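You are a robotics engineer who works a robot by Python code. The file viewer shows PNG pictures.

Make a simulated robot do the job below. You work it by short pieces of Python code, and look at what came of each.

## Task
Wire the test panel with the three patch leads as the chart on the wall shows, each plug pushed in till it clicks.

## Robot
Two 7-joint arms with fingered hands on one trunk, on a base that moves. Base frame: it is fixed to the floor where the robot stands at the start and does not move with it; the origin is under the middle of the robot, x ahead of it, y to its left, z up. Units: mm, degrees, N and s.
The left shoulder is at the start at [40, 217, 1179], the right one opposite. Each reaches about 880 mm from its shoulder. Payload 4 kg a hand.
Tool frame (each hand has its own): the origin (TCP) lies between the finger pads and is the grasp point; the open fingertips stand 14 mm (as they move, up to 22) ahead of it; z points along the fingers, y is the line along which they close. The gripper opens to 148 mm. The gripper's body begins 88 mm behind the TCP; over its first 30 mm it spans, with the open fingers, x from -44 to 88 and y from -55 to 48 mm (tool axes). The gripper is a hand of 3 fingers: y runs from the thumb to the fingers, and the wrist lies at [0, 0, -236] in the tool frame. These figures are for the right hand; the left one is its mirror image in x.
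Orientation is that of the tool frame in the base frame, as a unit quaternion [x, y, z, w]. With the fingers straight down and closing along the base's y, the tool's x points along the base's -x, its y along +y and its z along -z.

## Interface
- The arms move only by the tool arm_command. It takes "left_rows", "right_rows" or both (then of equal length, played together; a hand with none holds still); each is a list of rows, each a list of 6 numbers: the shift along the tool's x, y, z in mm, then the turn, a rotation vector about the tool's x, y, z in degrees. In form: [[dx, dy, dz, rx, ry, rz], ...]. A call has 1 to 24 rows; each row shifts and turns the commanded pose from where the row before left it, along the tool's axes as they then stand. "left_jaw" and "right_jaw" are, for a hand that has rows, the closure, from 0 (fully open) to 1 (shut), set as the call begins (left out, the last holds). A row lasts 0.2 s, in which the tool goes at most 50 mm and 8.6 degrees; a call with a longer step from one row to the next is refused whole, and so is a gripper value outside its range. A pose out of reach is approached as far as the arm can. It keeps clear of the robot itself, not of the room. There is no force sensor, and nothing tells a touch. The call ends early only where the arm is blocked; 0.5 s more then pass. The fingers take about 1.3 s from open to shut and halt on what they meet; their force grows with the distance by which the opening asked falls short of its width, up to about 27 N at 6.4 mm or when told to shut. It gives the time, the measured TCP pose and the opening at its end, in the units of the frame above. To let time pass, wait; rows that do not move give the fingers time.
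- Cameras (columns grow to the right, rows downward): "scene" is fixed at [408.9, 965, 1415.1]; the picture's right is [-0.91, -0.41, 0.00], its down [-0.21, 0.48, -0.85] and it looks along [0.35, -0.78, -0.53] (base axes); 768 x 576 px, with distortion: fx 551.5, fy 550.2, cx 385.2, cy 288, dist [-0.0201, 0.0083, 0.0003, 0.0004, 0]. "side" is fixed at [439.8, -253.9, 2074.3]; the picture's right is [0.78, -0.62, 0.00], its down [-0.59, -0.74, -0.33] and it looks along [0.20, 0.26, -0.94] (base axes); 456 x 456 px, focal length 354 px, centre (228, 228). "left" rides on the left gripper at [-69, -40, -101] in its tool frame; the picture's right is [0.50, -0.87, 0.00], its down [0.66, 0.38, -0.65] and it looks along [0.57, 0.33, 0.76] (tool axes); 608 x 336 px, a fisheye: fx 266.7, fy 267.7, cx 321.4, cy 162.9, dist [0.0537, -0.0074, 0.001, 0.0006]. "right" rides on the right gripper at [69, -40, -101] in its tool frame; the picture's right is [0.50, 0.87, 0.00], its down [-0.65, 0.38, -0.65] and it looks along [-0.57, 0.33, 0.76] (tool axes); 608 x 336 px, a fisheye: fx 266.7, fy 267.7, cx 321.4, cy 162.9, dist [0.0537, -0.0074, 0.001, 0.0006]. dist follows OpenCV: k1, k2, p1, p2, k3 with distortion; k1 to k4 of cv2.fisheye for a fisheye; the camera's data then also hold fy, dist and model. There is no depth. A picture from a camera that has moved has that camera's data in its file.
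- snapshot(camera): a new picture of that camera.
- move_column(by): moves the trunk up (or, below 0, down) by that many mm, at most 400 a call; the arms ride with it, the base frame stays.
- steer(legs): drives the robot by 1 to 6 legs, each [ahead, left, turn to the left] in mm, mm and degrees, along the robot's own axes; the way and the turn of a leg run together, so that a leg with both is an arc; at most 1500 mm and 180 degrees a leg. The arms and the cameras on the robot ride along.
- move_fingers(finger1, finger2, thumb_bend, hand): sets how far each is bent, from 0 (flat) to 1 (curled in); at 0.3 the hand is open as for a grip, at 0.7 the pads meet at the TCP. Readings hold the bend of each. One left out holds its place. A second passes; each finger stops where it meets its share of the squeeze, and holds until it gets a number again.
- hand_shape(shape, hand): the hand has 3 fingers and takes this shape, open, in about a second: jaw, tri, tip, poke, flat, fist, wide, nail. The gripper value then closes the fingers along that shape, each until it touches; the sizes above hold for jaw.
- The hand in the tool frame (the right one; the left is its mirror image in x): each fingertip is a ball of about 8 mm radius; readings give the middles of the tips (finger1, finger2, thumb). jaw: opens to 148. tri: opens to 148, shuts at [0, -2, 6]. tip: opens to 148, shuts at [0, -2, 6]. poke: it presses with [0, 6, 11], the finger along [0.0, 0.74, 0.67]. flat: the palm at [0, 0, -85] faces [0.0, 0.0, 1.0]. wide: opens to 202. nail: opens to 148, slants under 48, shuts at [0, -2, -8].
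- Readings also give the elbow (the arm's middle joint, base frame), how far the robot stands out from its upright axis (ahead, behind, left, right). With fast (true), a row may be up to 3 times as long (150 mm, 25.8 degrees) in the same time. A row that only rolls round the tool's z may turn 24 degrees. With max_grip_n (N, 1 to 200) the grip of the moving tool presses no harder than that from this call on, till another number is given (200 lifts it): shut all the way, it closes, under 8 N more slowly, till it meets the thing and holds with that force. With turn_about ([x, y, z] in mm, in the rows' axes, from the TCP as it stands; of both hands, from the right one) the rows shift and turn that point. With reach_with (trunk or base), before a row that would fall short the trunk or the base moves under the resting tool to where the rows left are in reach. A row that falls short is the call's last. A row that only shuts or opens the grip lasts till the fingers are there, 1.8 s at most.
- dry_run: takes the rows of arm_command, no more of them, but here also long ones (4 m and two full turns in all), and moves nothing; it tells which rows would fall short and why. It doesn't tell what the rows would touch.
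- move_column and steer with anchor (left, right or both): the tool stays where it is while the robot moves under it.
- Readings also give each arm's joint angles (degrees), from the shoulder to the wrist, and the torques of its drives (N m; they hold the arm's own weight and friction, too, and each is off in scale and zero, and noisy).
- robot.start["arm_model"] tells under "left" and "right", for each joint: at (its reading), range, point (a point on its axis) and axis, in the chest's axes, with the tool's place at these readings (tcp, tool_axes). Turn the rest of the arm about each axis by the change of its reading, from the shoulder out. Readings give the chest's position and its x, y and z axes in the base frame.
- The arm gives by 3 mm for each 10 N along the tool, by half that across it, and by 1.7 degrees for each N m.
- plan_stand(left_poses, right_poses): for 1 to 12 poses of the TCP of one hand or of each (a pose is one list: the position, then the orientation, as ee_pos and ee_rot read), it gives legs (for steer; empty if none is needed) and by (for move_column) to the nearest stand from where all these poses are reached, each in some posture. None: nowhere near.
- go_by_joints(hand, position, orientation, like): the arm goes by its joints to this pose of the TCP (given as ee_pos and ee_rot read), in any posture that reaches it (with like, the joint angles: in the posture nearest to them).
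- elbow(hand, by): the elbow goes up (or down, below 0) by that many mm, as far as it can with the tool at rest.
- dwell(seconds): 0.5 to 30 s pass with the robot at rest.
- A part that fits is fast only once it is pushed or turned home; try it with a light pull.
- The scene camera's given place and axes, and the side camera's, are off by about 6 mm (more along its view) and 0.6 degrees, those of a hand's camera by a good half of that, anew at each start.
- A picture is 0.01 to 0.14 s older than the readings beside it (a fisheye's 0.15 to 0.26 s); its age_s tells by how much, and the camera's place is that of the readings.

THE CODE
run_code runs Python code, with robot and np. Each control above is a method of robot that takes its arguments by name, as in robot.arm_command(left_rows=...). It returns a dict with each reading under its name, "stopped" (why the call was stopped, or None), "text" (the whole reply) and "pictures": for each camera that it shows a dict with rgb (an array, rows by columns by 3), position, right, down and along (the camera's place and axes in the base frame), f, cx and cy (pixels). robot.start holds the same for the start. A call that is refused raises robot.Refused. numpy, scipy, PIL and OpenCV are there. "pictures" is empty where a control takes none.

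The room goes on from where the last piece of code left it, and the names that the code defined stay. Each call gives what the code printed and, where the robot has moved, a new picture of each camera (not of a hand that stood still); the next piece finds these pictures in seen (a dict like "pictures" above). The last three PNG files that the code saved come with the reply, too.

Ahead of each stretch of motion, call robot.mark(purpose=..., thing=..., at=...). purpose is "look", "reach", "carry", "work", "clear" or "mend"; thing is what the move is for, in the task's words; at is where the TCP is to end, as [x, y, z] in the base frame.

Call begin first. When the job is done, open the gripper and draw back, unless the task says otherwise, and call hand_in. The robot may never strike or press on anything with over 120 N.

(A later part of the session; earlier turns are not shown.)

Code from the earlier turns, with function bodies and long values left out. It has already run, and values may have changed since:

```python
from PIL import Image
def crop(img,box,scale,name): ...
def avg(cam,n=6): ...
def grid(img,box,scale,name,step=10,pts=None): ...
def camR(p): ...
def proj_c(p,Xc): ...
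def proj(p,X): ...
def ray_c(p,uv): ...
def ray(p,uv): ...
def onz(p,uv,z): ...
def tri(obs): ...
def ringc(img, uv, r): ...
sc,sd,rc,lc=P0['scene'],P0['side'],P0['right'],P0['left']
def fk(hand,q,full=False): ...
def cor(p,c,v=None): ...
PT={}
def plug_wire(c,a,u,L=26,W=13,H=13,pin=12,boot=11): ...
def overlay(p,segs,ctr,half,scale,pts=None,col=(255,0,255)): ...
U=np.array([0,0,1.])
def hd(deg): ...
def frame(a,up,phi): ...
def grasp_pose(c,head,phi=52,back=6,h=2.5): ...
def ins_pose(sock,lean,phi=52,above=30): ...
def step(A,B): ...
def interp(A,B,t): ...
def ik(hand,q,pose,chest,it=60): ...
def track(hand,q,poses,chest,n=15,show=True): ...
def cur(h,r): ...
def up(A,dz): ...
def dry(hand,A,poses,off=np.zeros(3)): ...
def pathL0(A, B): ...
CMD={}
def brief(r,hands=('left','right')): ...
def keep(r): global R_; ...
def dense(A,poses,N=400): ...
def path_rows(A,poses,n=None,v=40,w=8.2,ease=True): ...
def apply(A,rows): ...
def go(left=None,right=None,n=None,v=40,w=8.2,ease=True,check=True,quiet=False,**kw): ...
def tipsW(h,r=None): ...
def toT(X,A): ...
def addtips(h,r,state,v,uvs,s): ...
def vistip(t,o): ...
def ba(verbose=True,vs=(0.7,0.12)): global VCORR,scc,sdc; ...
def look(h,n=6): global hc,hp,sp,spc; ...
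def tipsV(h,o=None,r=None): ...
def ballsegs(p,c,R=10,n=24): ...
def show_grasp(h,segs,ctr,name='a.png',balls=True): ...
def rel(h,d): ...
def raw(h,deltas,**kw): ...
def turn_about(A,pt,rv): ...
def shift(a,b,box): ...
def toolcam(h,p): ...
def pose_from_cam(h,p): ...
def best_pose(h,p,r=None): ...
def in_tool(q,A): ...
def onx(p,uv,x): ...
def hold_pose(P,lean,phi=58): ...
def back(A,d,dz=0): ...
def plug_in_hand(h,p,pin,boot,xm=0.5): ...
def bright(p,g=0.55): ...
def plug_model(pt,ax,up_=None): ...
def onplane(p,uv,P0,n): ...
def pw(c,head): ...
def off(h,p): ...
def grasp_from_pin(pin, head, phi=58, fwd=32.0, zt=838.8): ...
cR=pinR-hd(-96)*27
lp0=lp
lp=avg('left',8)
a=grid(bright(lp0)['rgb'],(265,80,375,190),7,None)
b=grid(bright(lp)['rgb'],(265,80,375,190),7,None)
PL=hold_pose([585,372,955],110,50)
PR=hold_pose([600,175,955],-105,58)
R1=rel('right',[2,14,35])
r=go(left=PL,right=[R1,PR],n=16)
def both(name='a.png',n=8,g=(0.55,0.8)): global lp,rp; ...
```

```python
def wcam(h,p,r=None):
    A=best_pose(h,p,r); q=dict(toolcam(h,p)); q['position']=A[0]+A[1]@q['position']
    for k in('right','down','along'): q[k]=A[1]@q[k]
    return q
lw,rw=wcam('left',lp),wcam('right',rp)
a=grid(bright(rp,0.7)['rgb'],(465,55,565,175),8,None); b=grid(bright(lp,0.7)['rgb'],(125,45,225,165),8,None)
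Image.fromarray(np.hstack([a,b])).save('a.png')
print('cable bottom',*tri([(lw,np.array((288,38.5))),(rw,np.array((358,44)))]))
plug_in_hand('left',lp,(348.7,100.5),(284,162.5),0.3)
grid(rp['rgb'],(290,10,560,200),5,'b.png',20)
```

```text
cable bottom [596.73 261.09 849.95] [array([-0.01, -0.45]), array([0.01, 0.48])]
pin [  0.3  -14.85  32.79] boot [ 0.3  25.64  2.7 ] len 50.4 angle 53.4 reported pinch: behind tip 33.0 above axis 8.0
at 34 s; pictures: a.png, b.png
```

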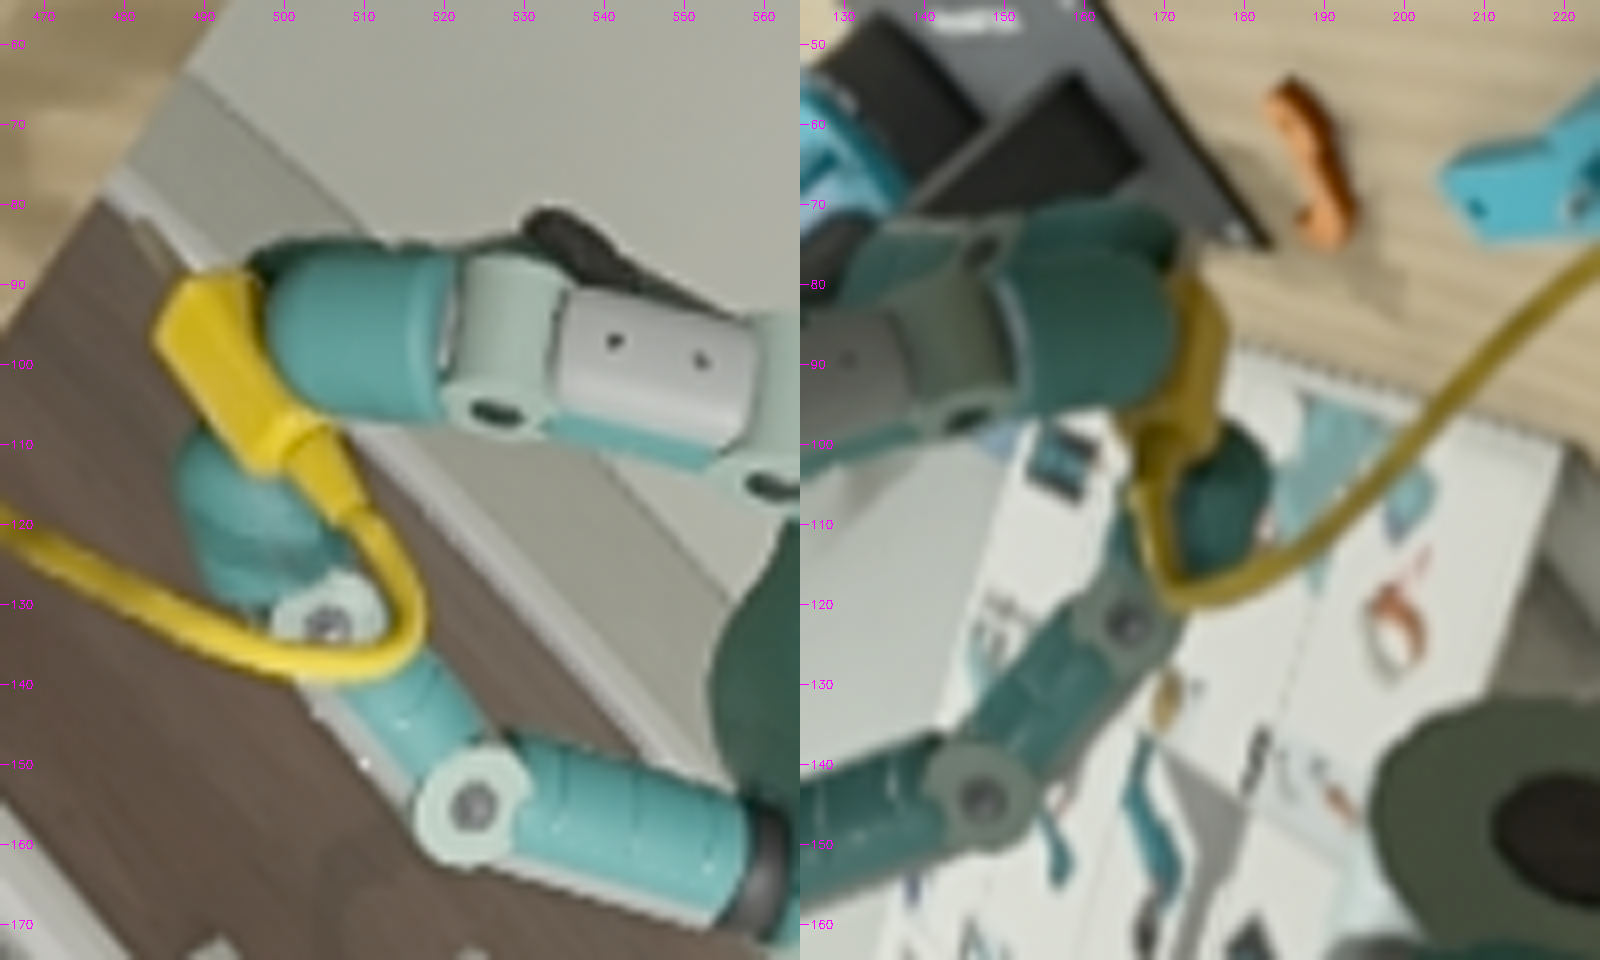

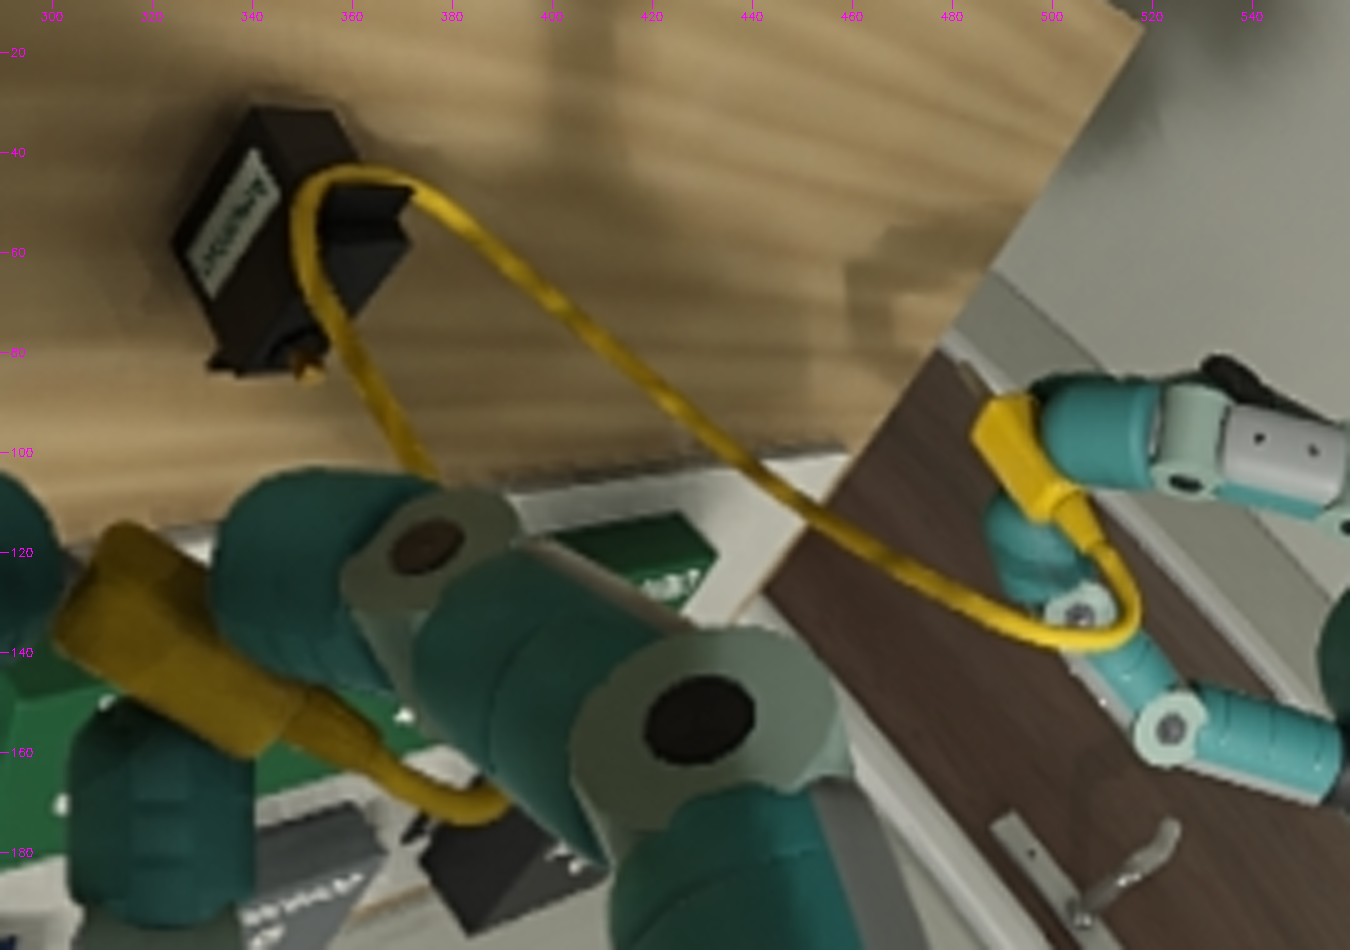

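```python
AL=best_pose('left',lp); AR=best_pose('right',rp)
def tri2(l,r,A,name):
    X,res=tri([(lw,np.array(l,float)),(rw,np.array(r,float))]); T=toT(X,A)[0]; print(name,X.round(1),'tool',T.round(1),np.round(res,1).tolist()); return T
pt=tri2((348.7,100.5),(481.5,82),AL,'L pin'); be=tri2((284,162.5),(509,118.8),AL,'L boot')
f1=tri2((296.8,125.5),(508.5,96.5),AL,'L f1'); f2=tri2((324,163),(497,115),AL,'L f2')
ax=(pt-be)/np.linalg.norm(pt-be); n=np.cross([1,0,0],ax); n/=np.linalg.norm(n)
print('len',np.linalg.norm(pt-be),'ax',ax,[( round((pt-f)@ax,1),round((f-pt)@n,1)) for f in(f1,f2)])
be=tri2((168,107.5),(364.5,160.5),AR,'R boot'); f1=tri2((161.5,86),(354,126),AR,'R f1'); f2=tri2((173,106),(321.5,166.5),AR,'R f2')
tc=toolcam('right',bright(rp,0.7)); lt=in_tool(lw,AR); lt['rgb']=bright(lp,0.7)['rgb']
def plug_model(pt,ax,up_=None):
    n=np.cross([1,0,0],ax) if up_ is None else up_; n=n/np.linalg.norm(n)
    c=pt-ax*27.5; sg=plug_wire(c,ax,n,24,11,11,15.5,10.5); s=np.cross(n,ax)
    for d,rr in((-12.5,3.1),(-22.5,2.5),(26,1.8)):
        P=[c+ax*d+rr*(np.cos(t)*n+np.sin(t)*s) for t in np.linspace(0,2*np.pi,13)]; sg+=list(zip(P[:-1],P[1:]))
    return sg
ims=[]
for ang in(58,66):
    a_=np.array([0,-np.sin(np.radians(ang)),np.cos(np.radians(ang))]); b0=onx(tc,(364.5,160.5),-0.2); p0=b0+a_*50; print(ang,b0,p0)
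    ims.append(np.hstack([overlay(tc,plug_model(p0,a_),np.array([0,3,10.]),50,7),overlay(lt,plug_model(p0,a_),np.array([0,3,10.]),35,10)]))
Image.fromarray(np.vstack(ims)).save('a.png')
s3_=avg('side',4); Image.fromarray(np.hstack([grid(sd['rgb'],(155,190,195,230),14,None,5),grid(s3_['rgb'],(155,190,195,230),14,None,5)])).save('b.png')
```

```text
L pin [581.9 376.2 923.3] tool [ -1.3 -15.4  30. ] [[0.1, -0.3], [0.0, 0.2]]
L boot [585.9 365.5 972.2] tool [-1.1 24.6 -0.3] [[-0.5, 1.2], [-0.3, -0.7]]
L f1 [571.3 369.  957.2] tool [-13.7   8.7   6. ] [[-0.1, 0.3], [-0.0, -0.1]]
L f2 [596.4 378.5 958. ] tool [13.2  8.9  5.2] [[-0.1, 0.4], [-0.1, -0.2]]
len 50.18771151390635 ax [-0.  -0.8  0.6] [(np.float64(33.7), np.float64(4.6)), (np.float64(34.5), np.float64(5.1))]
R boot [603.2 186.6 966.8] tool [ 0.4 25.1  6.7] [[-0.1, 0.4], [-0.2, -0.7]]
R f1 [585.2 177.1 956.7] tool [15.3  8.   7.9] [[-0.2, 0.8], [-0.4, -1.7]]
R f2 [614.3 168.2 957.8] tool [-15.1   7.6   6.4] [[0.0, -0.1], [0.1, 0.3]]
58 [-0.2  25.67  7.07] [ -0.2  -16.73  33.57]
66 [-0.2  25.67  7.07] [ -0.2  -20.    27.41]
at 34 s; pictures: a.png, b.png
```

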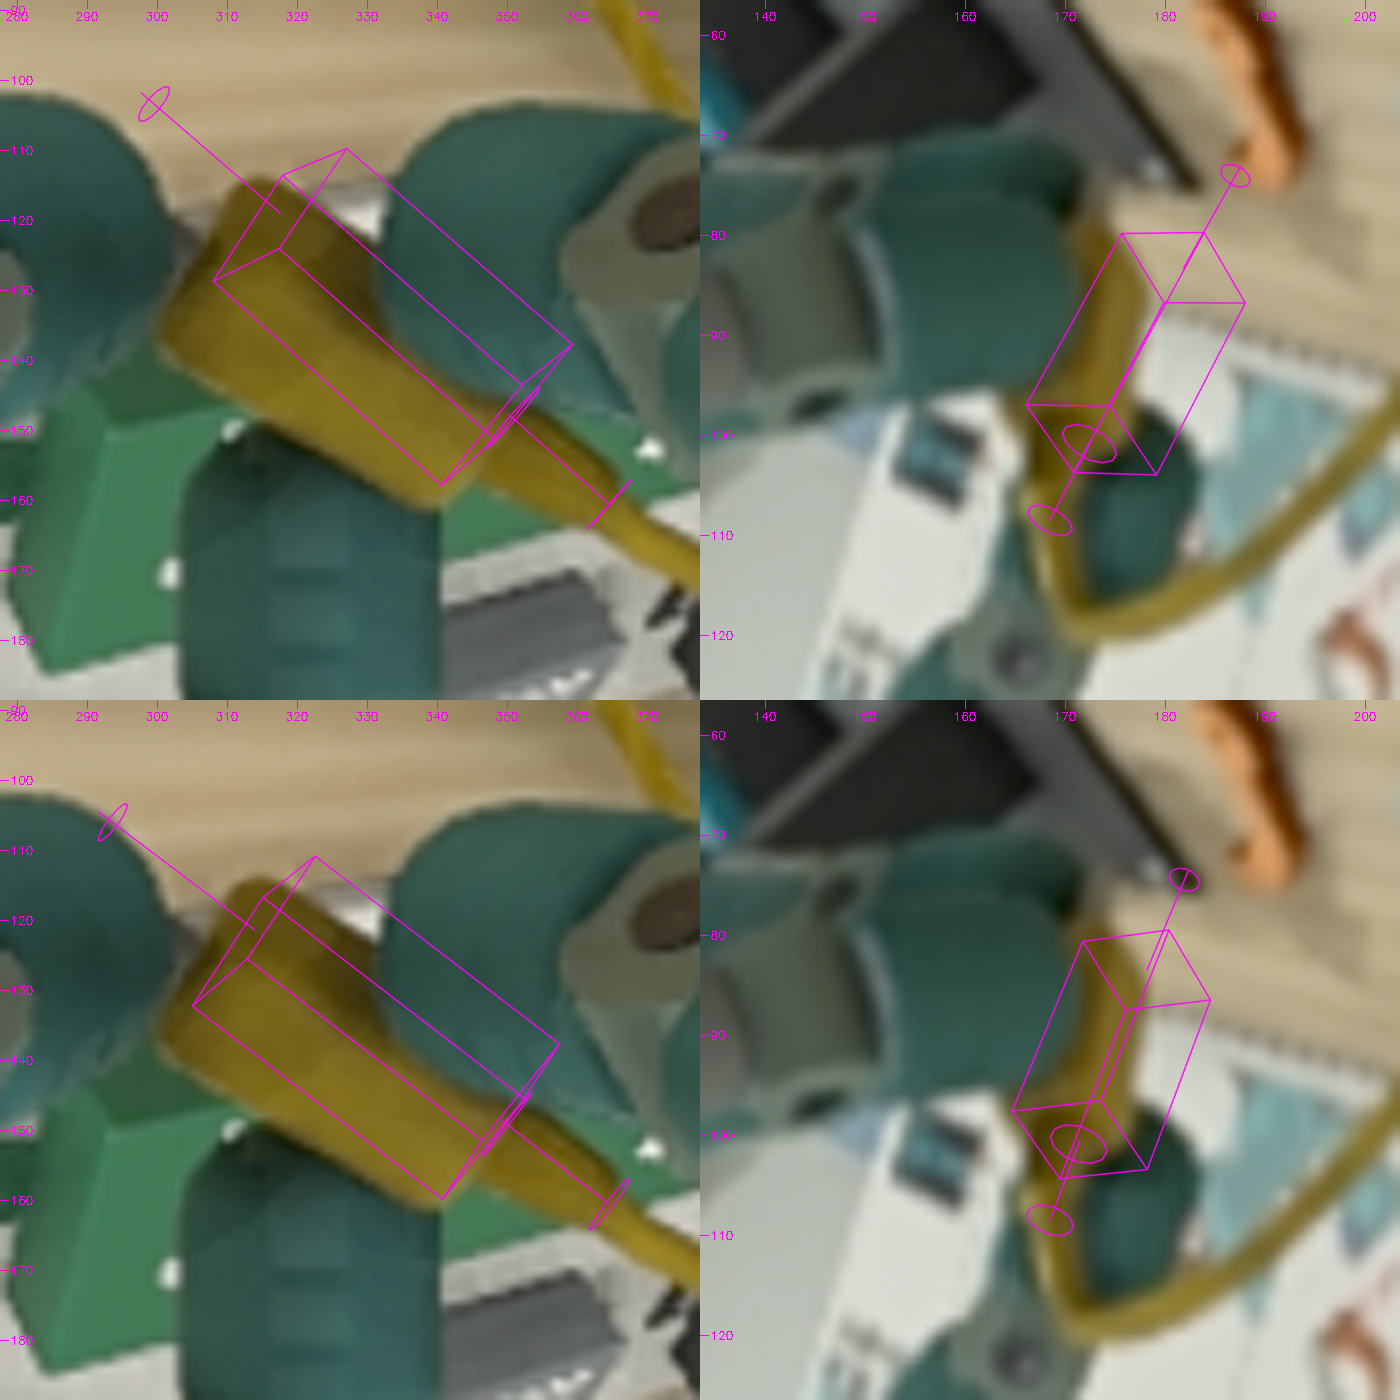

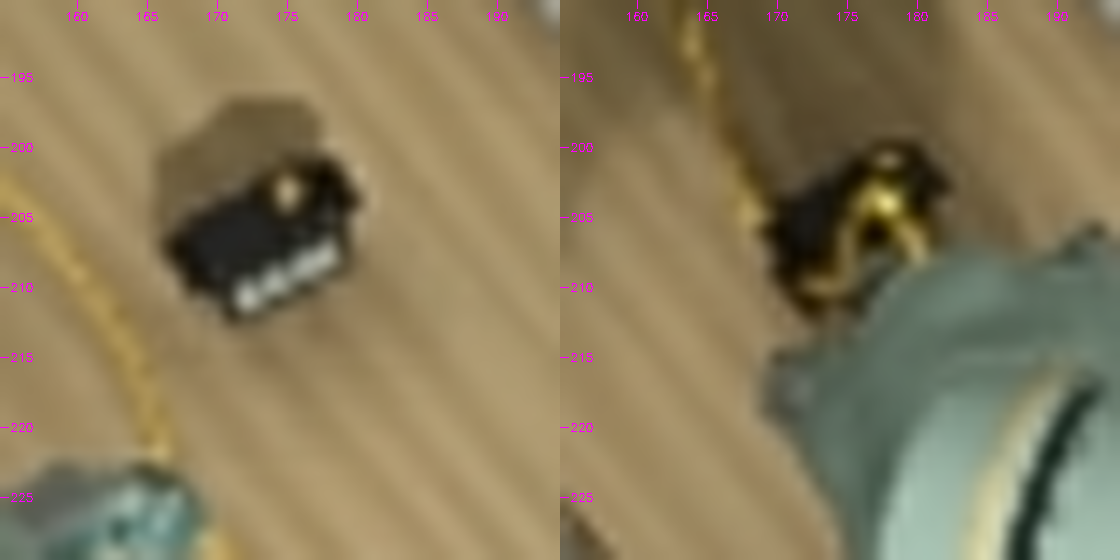

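```python
def cam_at(h,p,A):
    q=dict(toolcam(h,p)); q['position']=A[0]+A[1]@q['position']
    for k in('right','down','along'): q[k]=A[1]@q[k]
    return q
def pin_pose(pinW,lean,pt,ang):
    Q=frame(-U,hd(lean),90-ang); return np.array(pinW,float)-Q@pt,Q
ptL=np.array([-0.5,-15.1,31.5]); angL=53
TL=pin_pose(PT['joy']+U*45,122,ptL,angL)
TR=hold_pose([735,200,1010],-140,58)
W1L=rel('left',[-24,0,6]); W1R=rel('right',[-24,0,6])
W2L=interp(up(W1L,70),up(TL,100),0.15); W2R=interp(up(W1R,70),up(TR,20),0.15)
W3L=interp(up(W1L,70),up(TL,80),0.8); W3R=interp(up(W1R,70),up(TR,20),0.8)
pL=[W1L,W2L,W3L,TL]; pR=[W1R,W2R,W3R,TR]
rl=path_rows(CMD['left'],pL,24,v=30); rr=path_rows(CMD['right'],pR,24,v=30); print(len(rl),len(rr))
print(robot.dry_run(left_rows=[x.tolist() for x in rl],right_rows=[x.tolist() for x in rr])['text'])
print(dry('left',CMD['left'],[TL,up(TL,-60)]))
cl,cr=cam_at('left',lp,up(TL,-40)),cam_at('right',rp,TR)
pts=np.array([PT['joy'],PT['joy']+U*45,PT['2'],PT['son'],PT['bat']])
print(proj(cam_at('left',lp,TL),pts),proj(cl,pts),proj(cr,pts))
a=grid(rp['rgb'],(0,0,608,336),2,None,40,proj(cr,pts)); b=grid(bright(lp)['rgb'],(0,0,608,336),2,None,40,proj(cam_at('left',lp,TL),pts))
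Image.fromarray(np.vstack([a,b])).save('a.png')
```

```text
24 24
every row is in reach
left fingertips at the last pose, as now bent (base frame): [[883.0, 373.0, 936.0], [901.0, 385.0, 936.0], [887.0, 388.0, 924.0]]
right fingertips at the last pose, as now bent (base frame): [[724.0, 209.0, 1011.0], [740.0, 190.0, 1011.0], [714.0, 183.0, 999.0]]
every row is in reach
left fingertips at the last pose, as now bent (base frame): [[884.0, 373.0, 876.0], [901.0, 385.0, 876.0], [888.0, 388.0, 864.0]]
[[ 395.64   56.38]
 [ 348.64  100.28]
 [ 339.21 -171.64]
 [ 246.3     0.78]
 [ 609.14  237.81]] [[ 354.45   94.79]
 [ 297.75  149.19]
 [ 262.23 -158.94]
 [ 212.89   24.76]
 [ 580.06  306.33]] [[408.09  58.45]
 [428.73  77.23]
 [381.47  -9.85]
 [316.16 120.24]
 [489.4   22.41]]
at 34 s; pictures: scene, side, a.png
```

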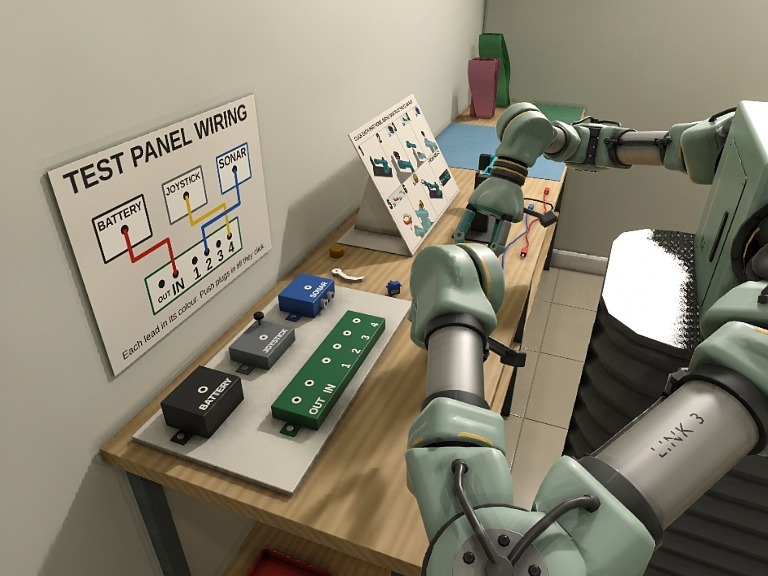

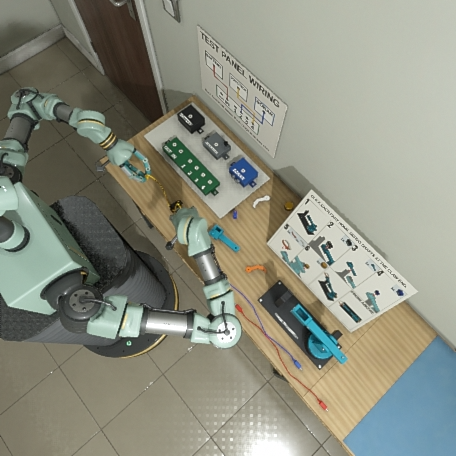

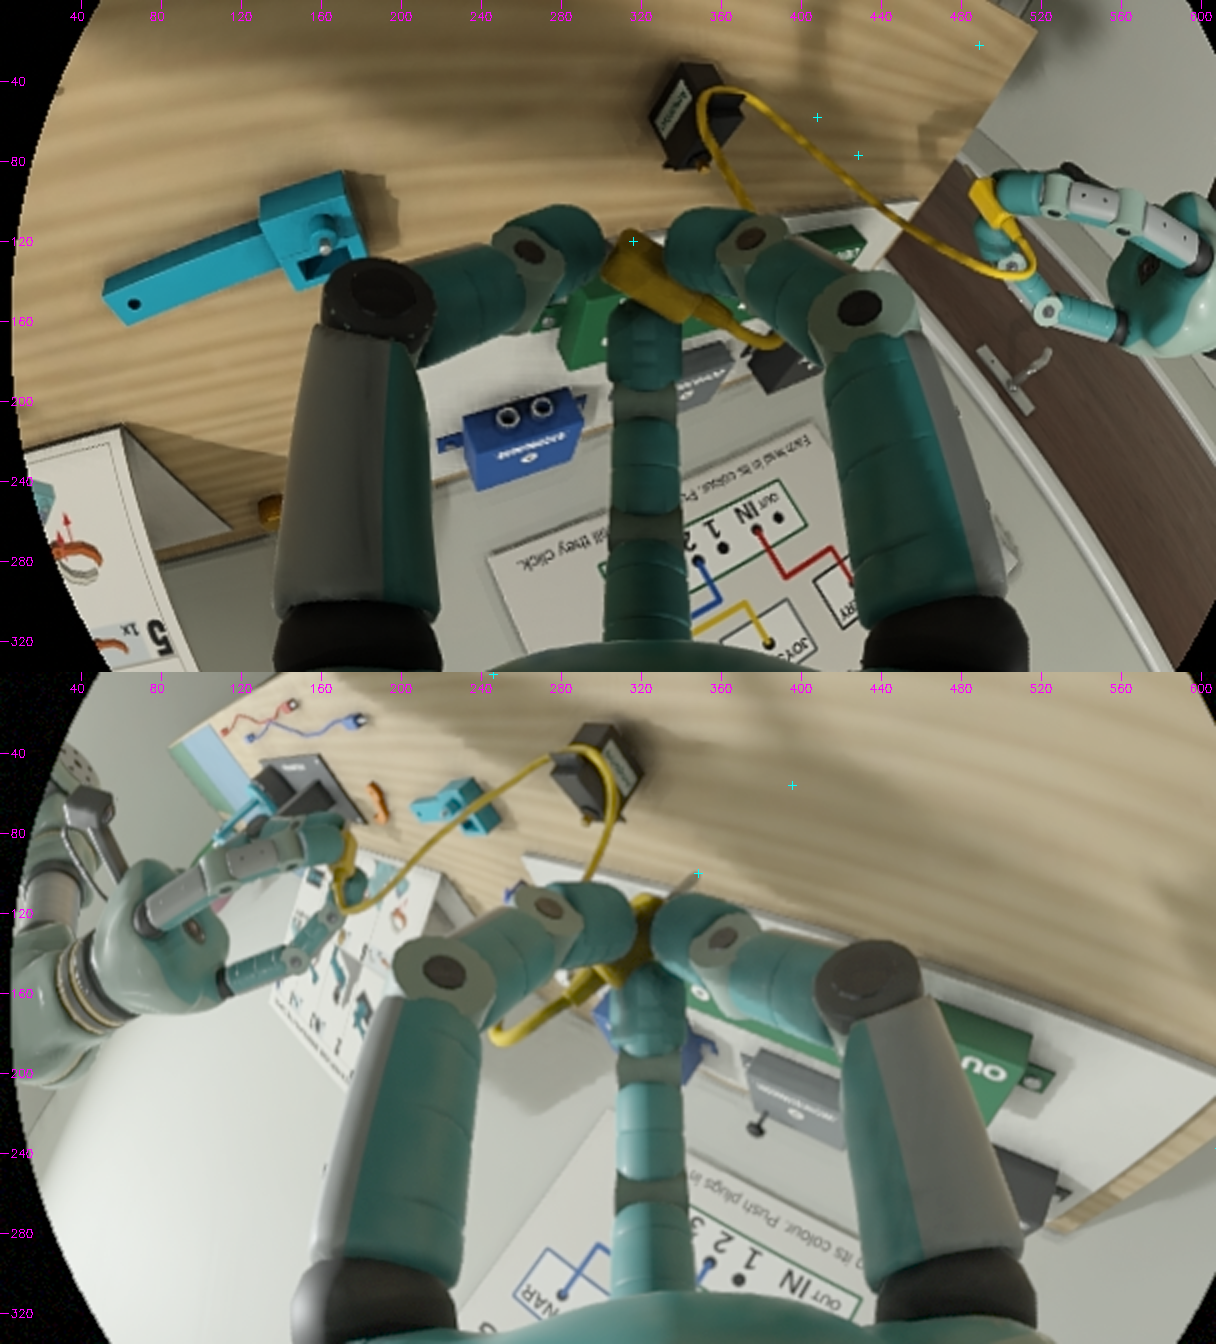

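```python
TL=pin_pose(PT['joy']+U*22,122,ptL,angL)
W3L=interp(up(W1L,70),up(TL,95),0.85)
pL=[W1L,W2L,W3L,TL]
robot.mark(purpose='carry',thing='yellow lead to the JOYSTICK socket',at=TL[0].round().tolist())
r=go(left=pL,right=pR,n=24,v=30)
def cross(X,name='a.png',hl=(55,7),hr=(35,11),n=8,pts=None):
    global lp,rp,lw,rw,AL,AR
    lp=avg('left',n); rp=avg('right',n); lw,rw=wcam('left',bright(lp,0.7)),wcam('right',bright(rp,0.8))
    AL=best_pose('left',lp); AR=best_pose('right',rp)
    a=overlay(lw,[],X,hl[0],hl[1],None if pts is None else proj(lw,pts)); b=overlay(rw,[],X,hr[0],hr[1],None if pts is None else proj(rw,pts))
    Image.fromarray(np.hstack([a,b])).save(name)
cross(PT['joy']+U*25,pts=np.array([PT['joy']]))
```

```text
rows 24
t 39.7 stopped None base [177.4, 261.9, -0.1] chest [184.3, 259.8, 1179.5]
left [888.0, 386.1, 910.0] off cmd (base) [-0.7 -0.3  1.1] rot [ 0.1 -0.1  0.1] w 5.0 bend [0.66, 0.67, 0.69] tips [[-10.9, 7.9, 7.0], [10.1, 6.2, 7.4], [-0.8, -8.6, 5.9]]
   q [61.7, 29.9, -53.5, 63.7, -105.1, 62.8, 119.8] elbow [519.0, 634.5, 1041.9] tau [20.68, 3.08, 5.7, 3.45, 0.25, -0.33, 0.05]
right [724.7, 193.8, 1014.5] off cmd (base) [-1.1  1.5  1.6] rot [ 0.2 -0.2  0.2] w 14.6 bend [0.66, 0.66, 0.63] tips [[12.5, 6.7, 8.0], [-12.0, 5.7, 7.6], [0.4, -20.9, 5.8]]
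   q [70.5, 29.7, -55.0, 112.9, -152.1, 112.0, 174.0] elbow [534.9, -118.6, 1087.0] tau [17.49, 2.12, 6.7, 1.85, -0.16, -0.49, -0.05]
at 40 s; pictures: scene, right, left, side, a.png
```

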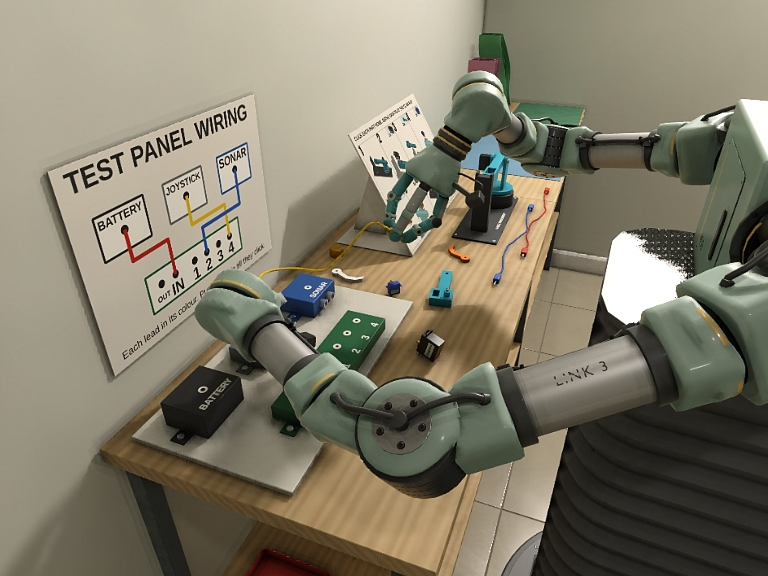

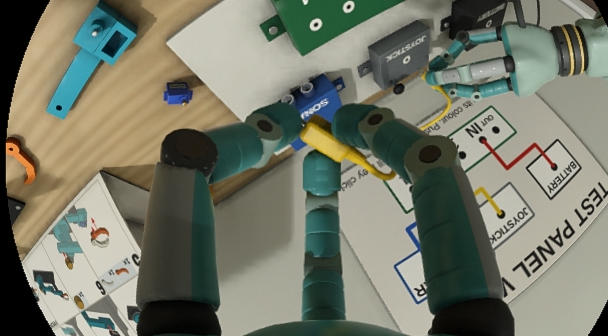

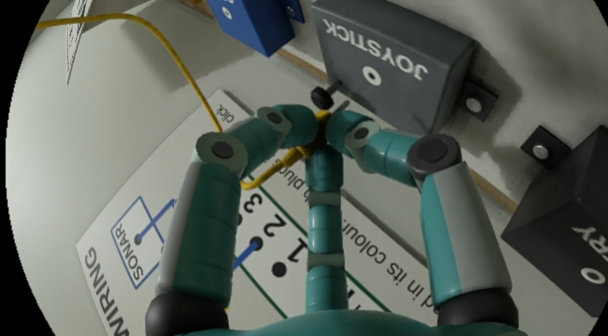

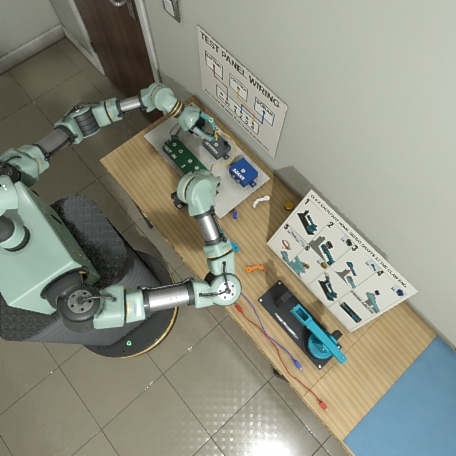

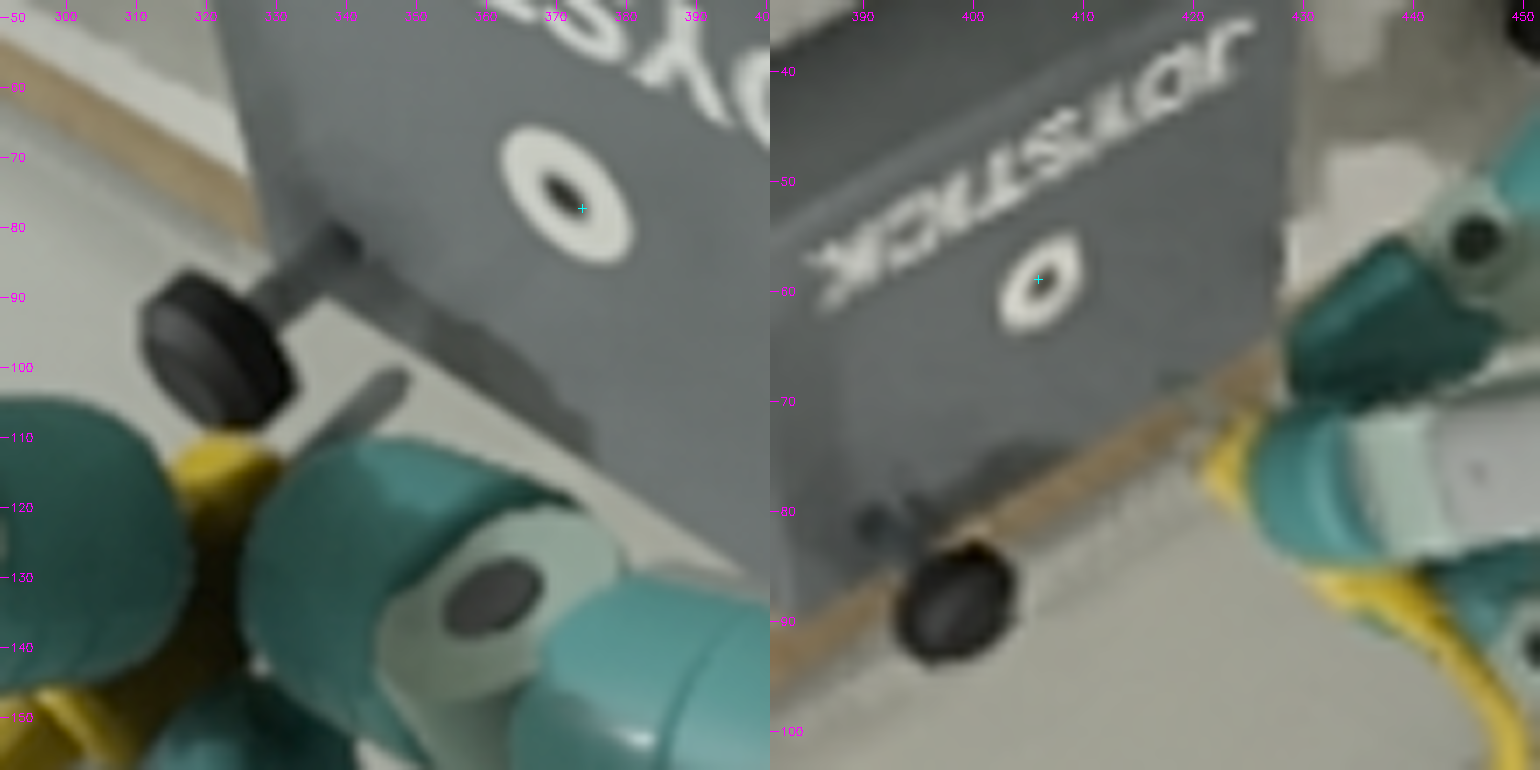

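```python
s4=avg('scene',4)
a=grid(sc['rgb'],(410,320,470,380),12,None,5); b=grid(s4['rgb'],(410,320,470,380),12,None,5)
Image.fromarray(np.hstack([a,b])).save('a.png')
a=grid(rp['rgb'],(410,60,440,90),24,None,5); b=grid(bright(lp,0.7)['rgb'],(330,60,390,120),12,None,5)
Image.fromarray(np.hstack([a,b])).save('b.png')
grid(bright(lp,0.7)['rgb'],(270,85,370,185),9,'c.png',10)
```

```text
at 40 s; pictures: a.png, b.png, c.png
```

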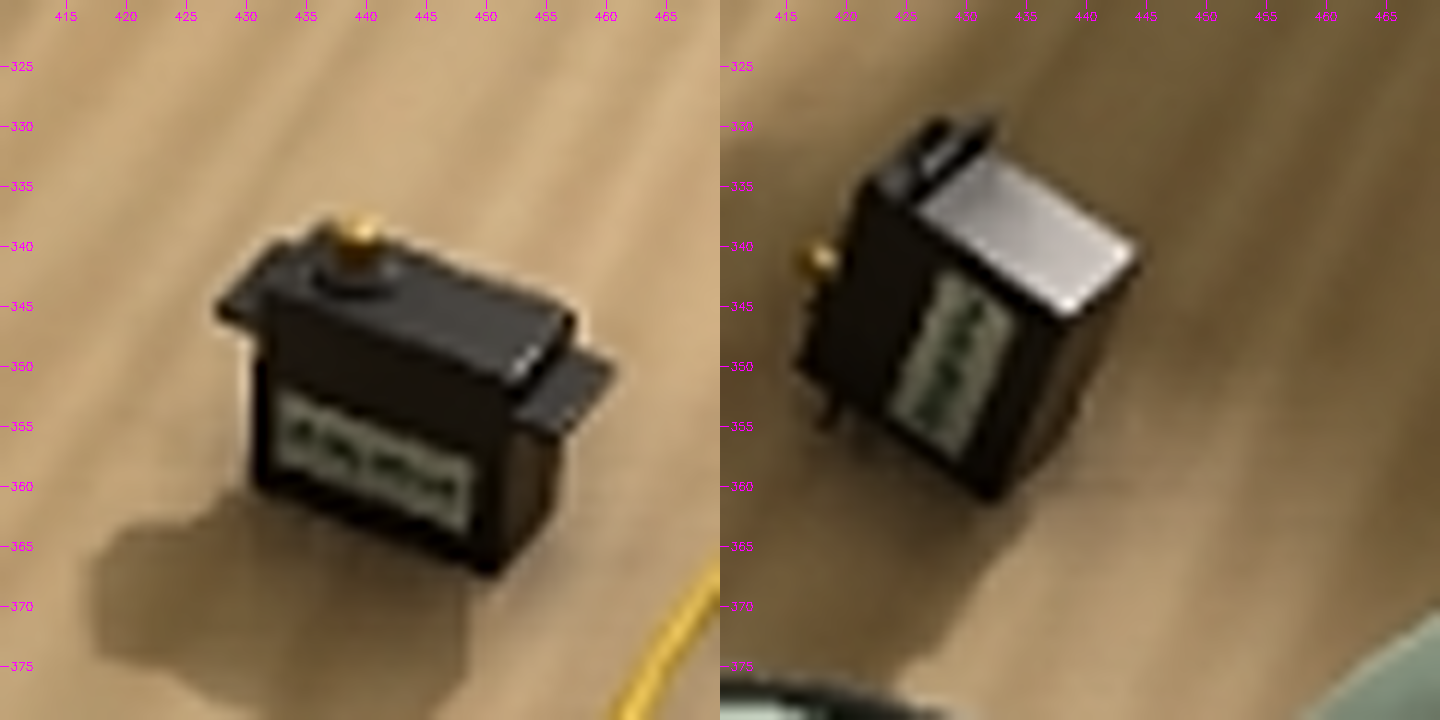

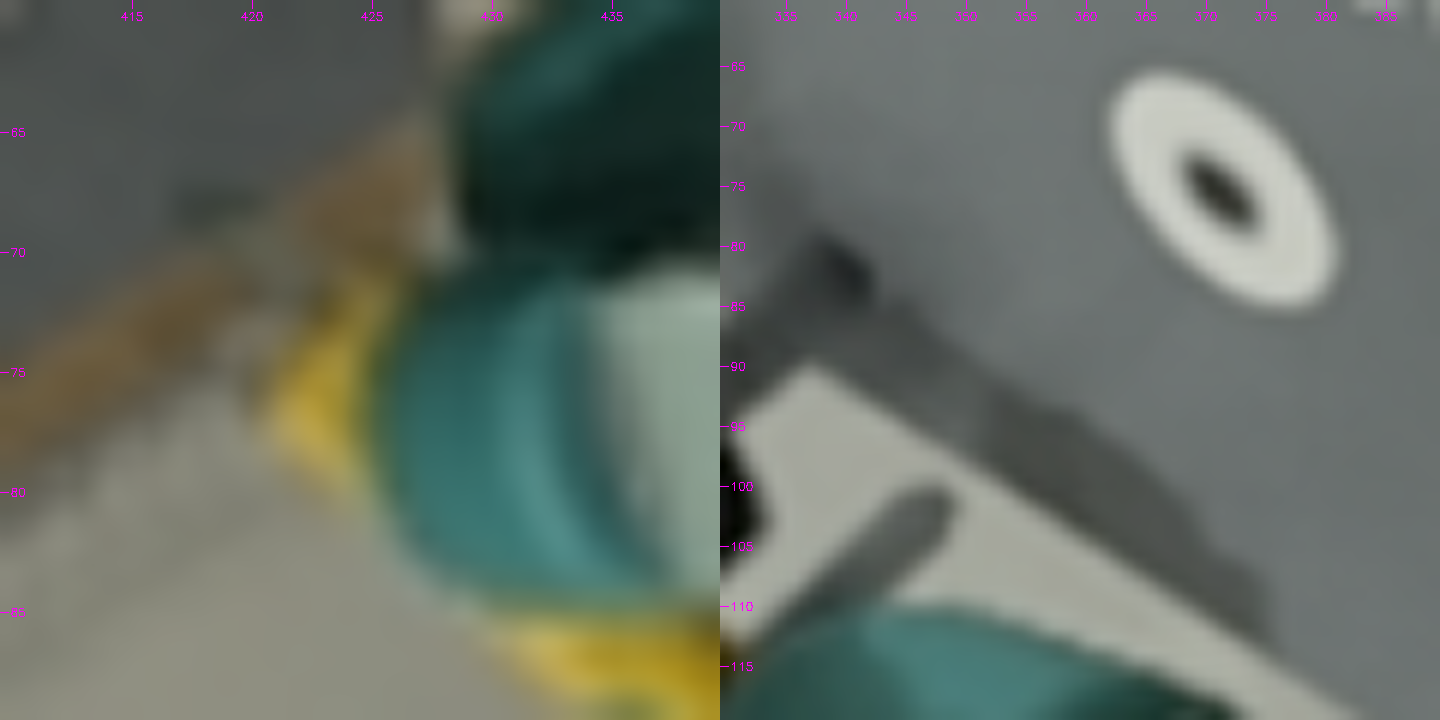

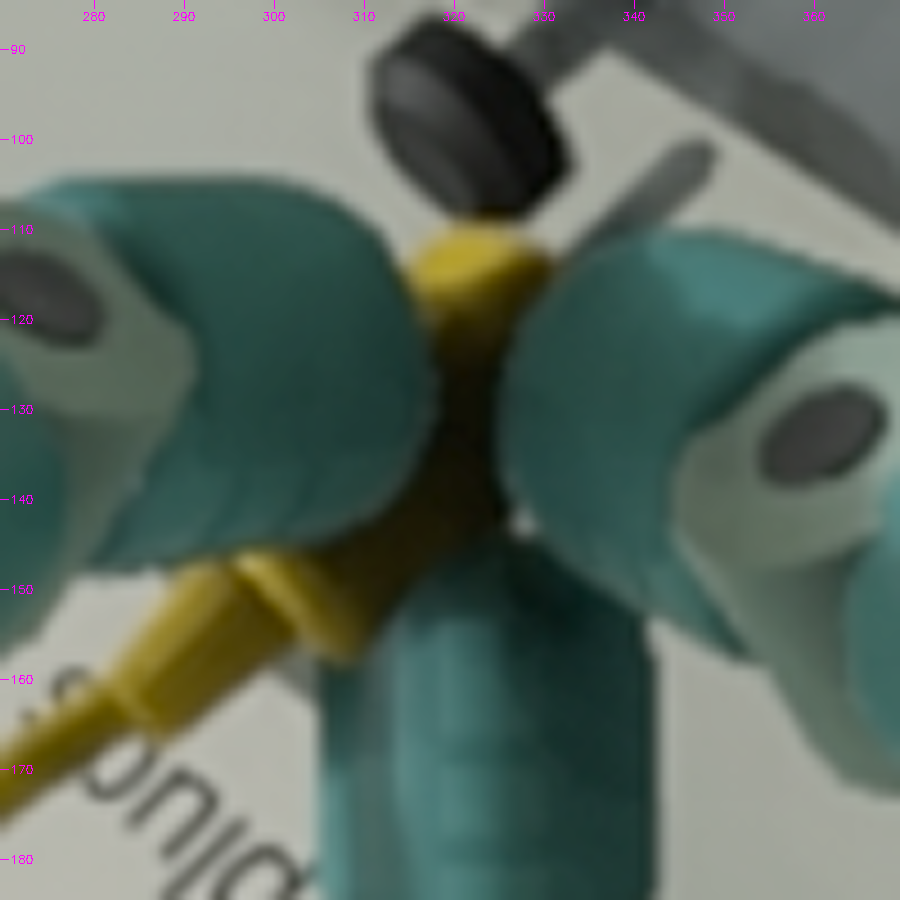

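```python
sl,el=ringc(lp['rgb'],(371.4,75.4),14); sr,er=ringc(rp['rgb'],(406,59.2),7); print(sl,el,sr,er)
Sx,res=tri([(lw,sl),(rw,sr)]); print('socket',Sx,res,PT['joy'])
for uvr in [(416.6,67.4),(416,67)]:
    Px,res=tri([(lw,np.array((348.5,100.6))),(rw,np.array(uvr))]); print('pin',Px,res,'tool',toT(Px,AL),'d',Sx-Px)
Ph=AL[0]+AL[1]@onx(toolcam('left',lp),(348.5,100.6),-0.5); print('pin from the hand alone',Ph,Sx-Ph,proj(rw,Ph))
print('socket on plane',onz(lw,sl,855.9),onz(rw,sr,855.9))
d=np.linalg.norm(Sx-lw['position']); print('ring diameter',el.max()/267*d)
p_,a_=plug_in_hand('left',lp,(348.5,100.6),(284.5,163),-0.5); print('axis',AL[1]@a_)
rp24=avg('right',24)
Image.fromarray(overlay(dict(rw,rgb=bright(rp24,0.8)['rgb']),[],Ph,14,30,proj(rw,np.array([Ph,Ph-(AL[1]@a_)*15])))).save('a.png')
```

```text
[371.44  75.38] [12.7  23.68] [406.19  59.32] [5.59 9.65]
socket [895.23 371.59 857.35] [array([-0.41,  0.79]), array([-0.2 , -0.31])] [896.79 372.54 855.93]
pin [895.25 373.08 879.32] [array([ 0.04, -0.08]), array([0.02, 0.03])] tool [[ -0.72 -15.08  30.86]] d [ -0.01  -1.49 -21.97]
pin [895.32 372.84 878.75] [array([ 0.4 , -0.85]), array([0.23, 0.3 ])] tool [[ -0.79 -15.39  31.38]] d [ -0.08  -1.25 -21.4 ]
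pin from the hand alone [895.62 372.9  879.18] [ -0.38  -1.31 -21.83] [[416.45  67.61]]
socket on plane [896.38 370.76 855.9 ] [897.94 373.17 855.9 ]
ring diameter 14.372362792561638
pin [ -0.5  -14.98  31.22] boot [-0.5  24.52  0.86] len 49.8 angle 52.5 reported pinch: behind tip 32.3 above axis 6.1
axis [ 0.01 -0.01 -1.  ]
at 40 s; pictures: a.png
```

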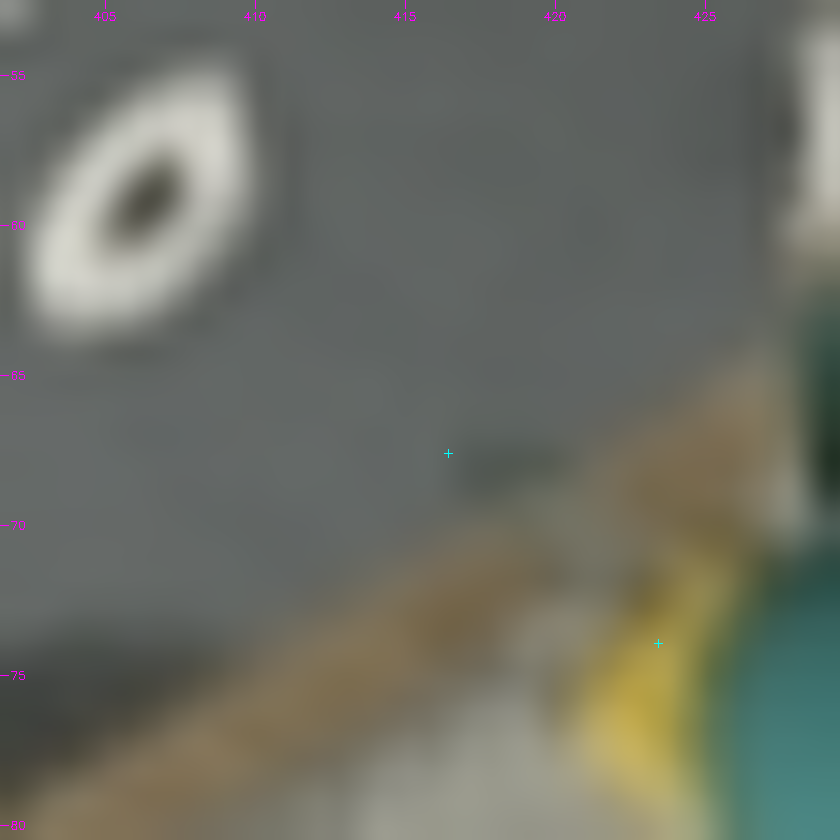

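```python
robot.mark(purpose='carry',thing='yellow plug into the JOYSTICK socket',at=rel('left',[-0.2,-1.3,-31])[0].round().tolist())
r=go(left=rel('left',[-0.2,-1.3,-19.5]),v=9)
cross(Sx+U*3,hl=(22,17),hr=(11,34),n=12)
```

```text
rows 4
t 41.4 stopped None base [177.4, 261.9, -0.1] chest [184.4, 259.9, 1179.5]
left [888.6, 385.6, 891.3] off cmd (base) [0.1 0.5 1.9] rot [ 0.3 -0.1 -0. ] w 5.0 bend [0.66, 0.67, 0.69] tips [[-10.9, 7.9, 7.0], [10.1, 6.2, 7.4], [-0.8, -8.6, 5.9]]
   q [60.3, 29.0, -53.3, 61.7, -104.5, 61.5, 117.7] elbow [515.4, 630.9, 1030.2] tau [21.02, 2.3, 5.72, 3.53, 0.3, -0.2, 0.04]
at 41 s; pictures: scene, left, side, a.png
```

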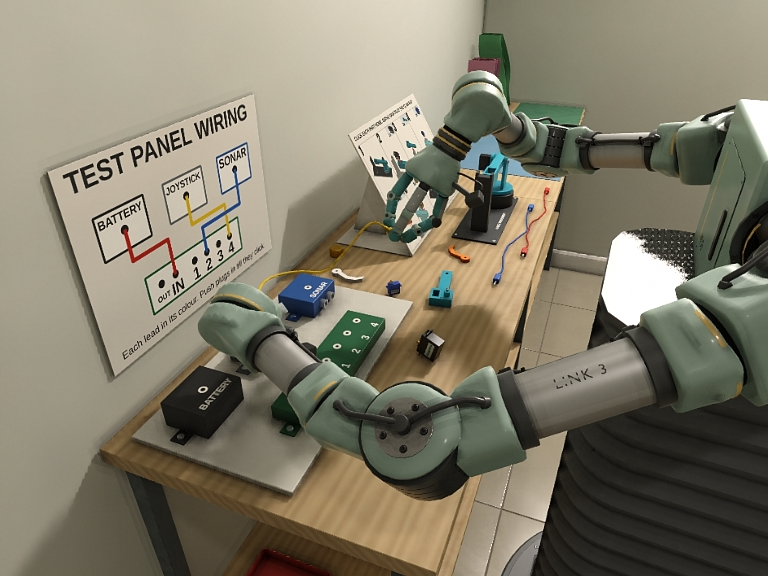

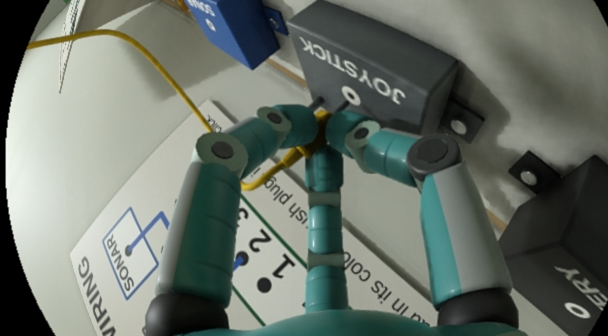

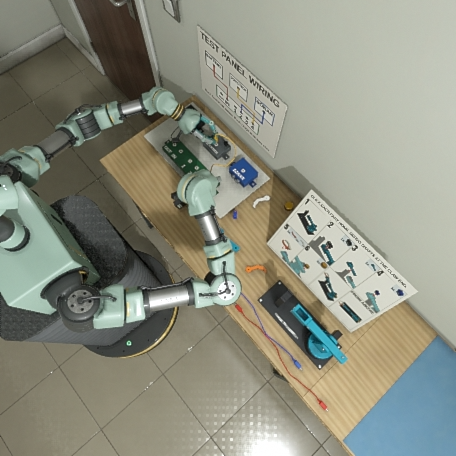

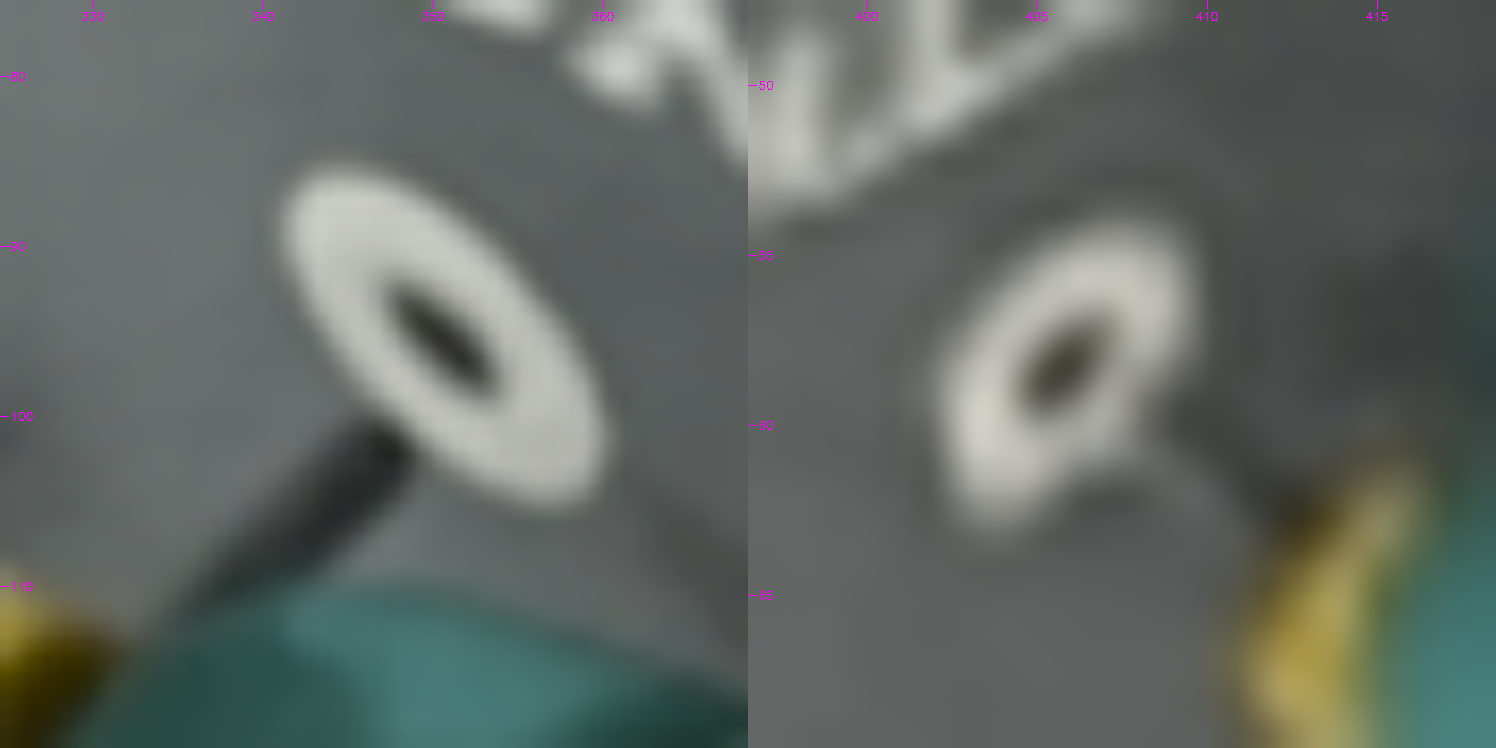

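```python
def lateral(obs):
    # obs: (camera, socket pixel, pixel on the pin's axis near its tip); gives the level shift that brings the upright pin over the hole
    A=[];b=[]
    for p,s,q,S0 in obs:
        ds,dq=ray(p,np.array(s,float)),ray(p,np.array(q,float)); L=np.linalg.norm(S0-p['position'])
        n=np.cross(ds,U); n/=np.linalg.norm(n); A.append(n[:2]); b.append(-(dq@n)*L); print('  normal',n,'miss %.2f'%b[-1])
    return np.linalg.solve(np.array(A),np.array(b)) if len(obs)==2 else (A[0]*b[0])
Sx,res=tri([(lw,np.array((350.5,95.5))),(rw,np.array((405.8,58.4)))]); print(Sx,res)
Px,res=tri([(lw,np.array((348.3,100.6))),(rw,np.array((407.2,60.0)))]); print(Px,res,Sx-Px)
print(lateral([(lw,(350.5,95.5),(347.2,101.6),Sx),(rw,(405.8,58.4),(408.2,60.7),Sx)]))
Ph=AL[0]+AL[1]@onx(toolcam('left',lp),(348.3,100.6),-0.6); print(Sx-Ph)
```

```text
[896.35 370.74 856.86] [array([ 0.33, -0.81]), array([0.22, 0.27])]
[897.88 371.28 859.49] [array([ 0.36, -0.89]), array([0.25, 0.29])] [-1.53 -0.54 -2.63]
  normal [-0.48 -0.88  0.  ] miss 1.22
  normal [ 0.55 -0.84  0.  ] miss -0.17
[-1.33 -0.66]
[-0.72 -1.23 -3.65]
at 41 s; pictures: none, as the robot has not moved
```

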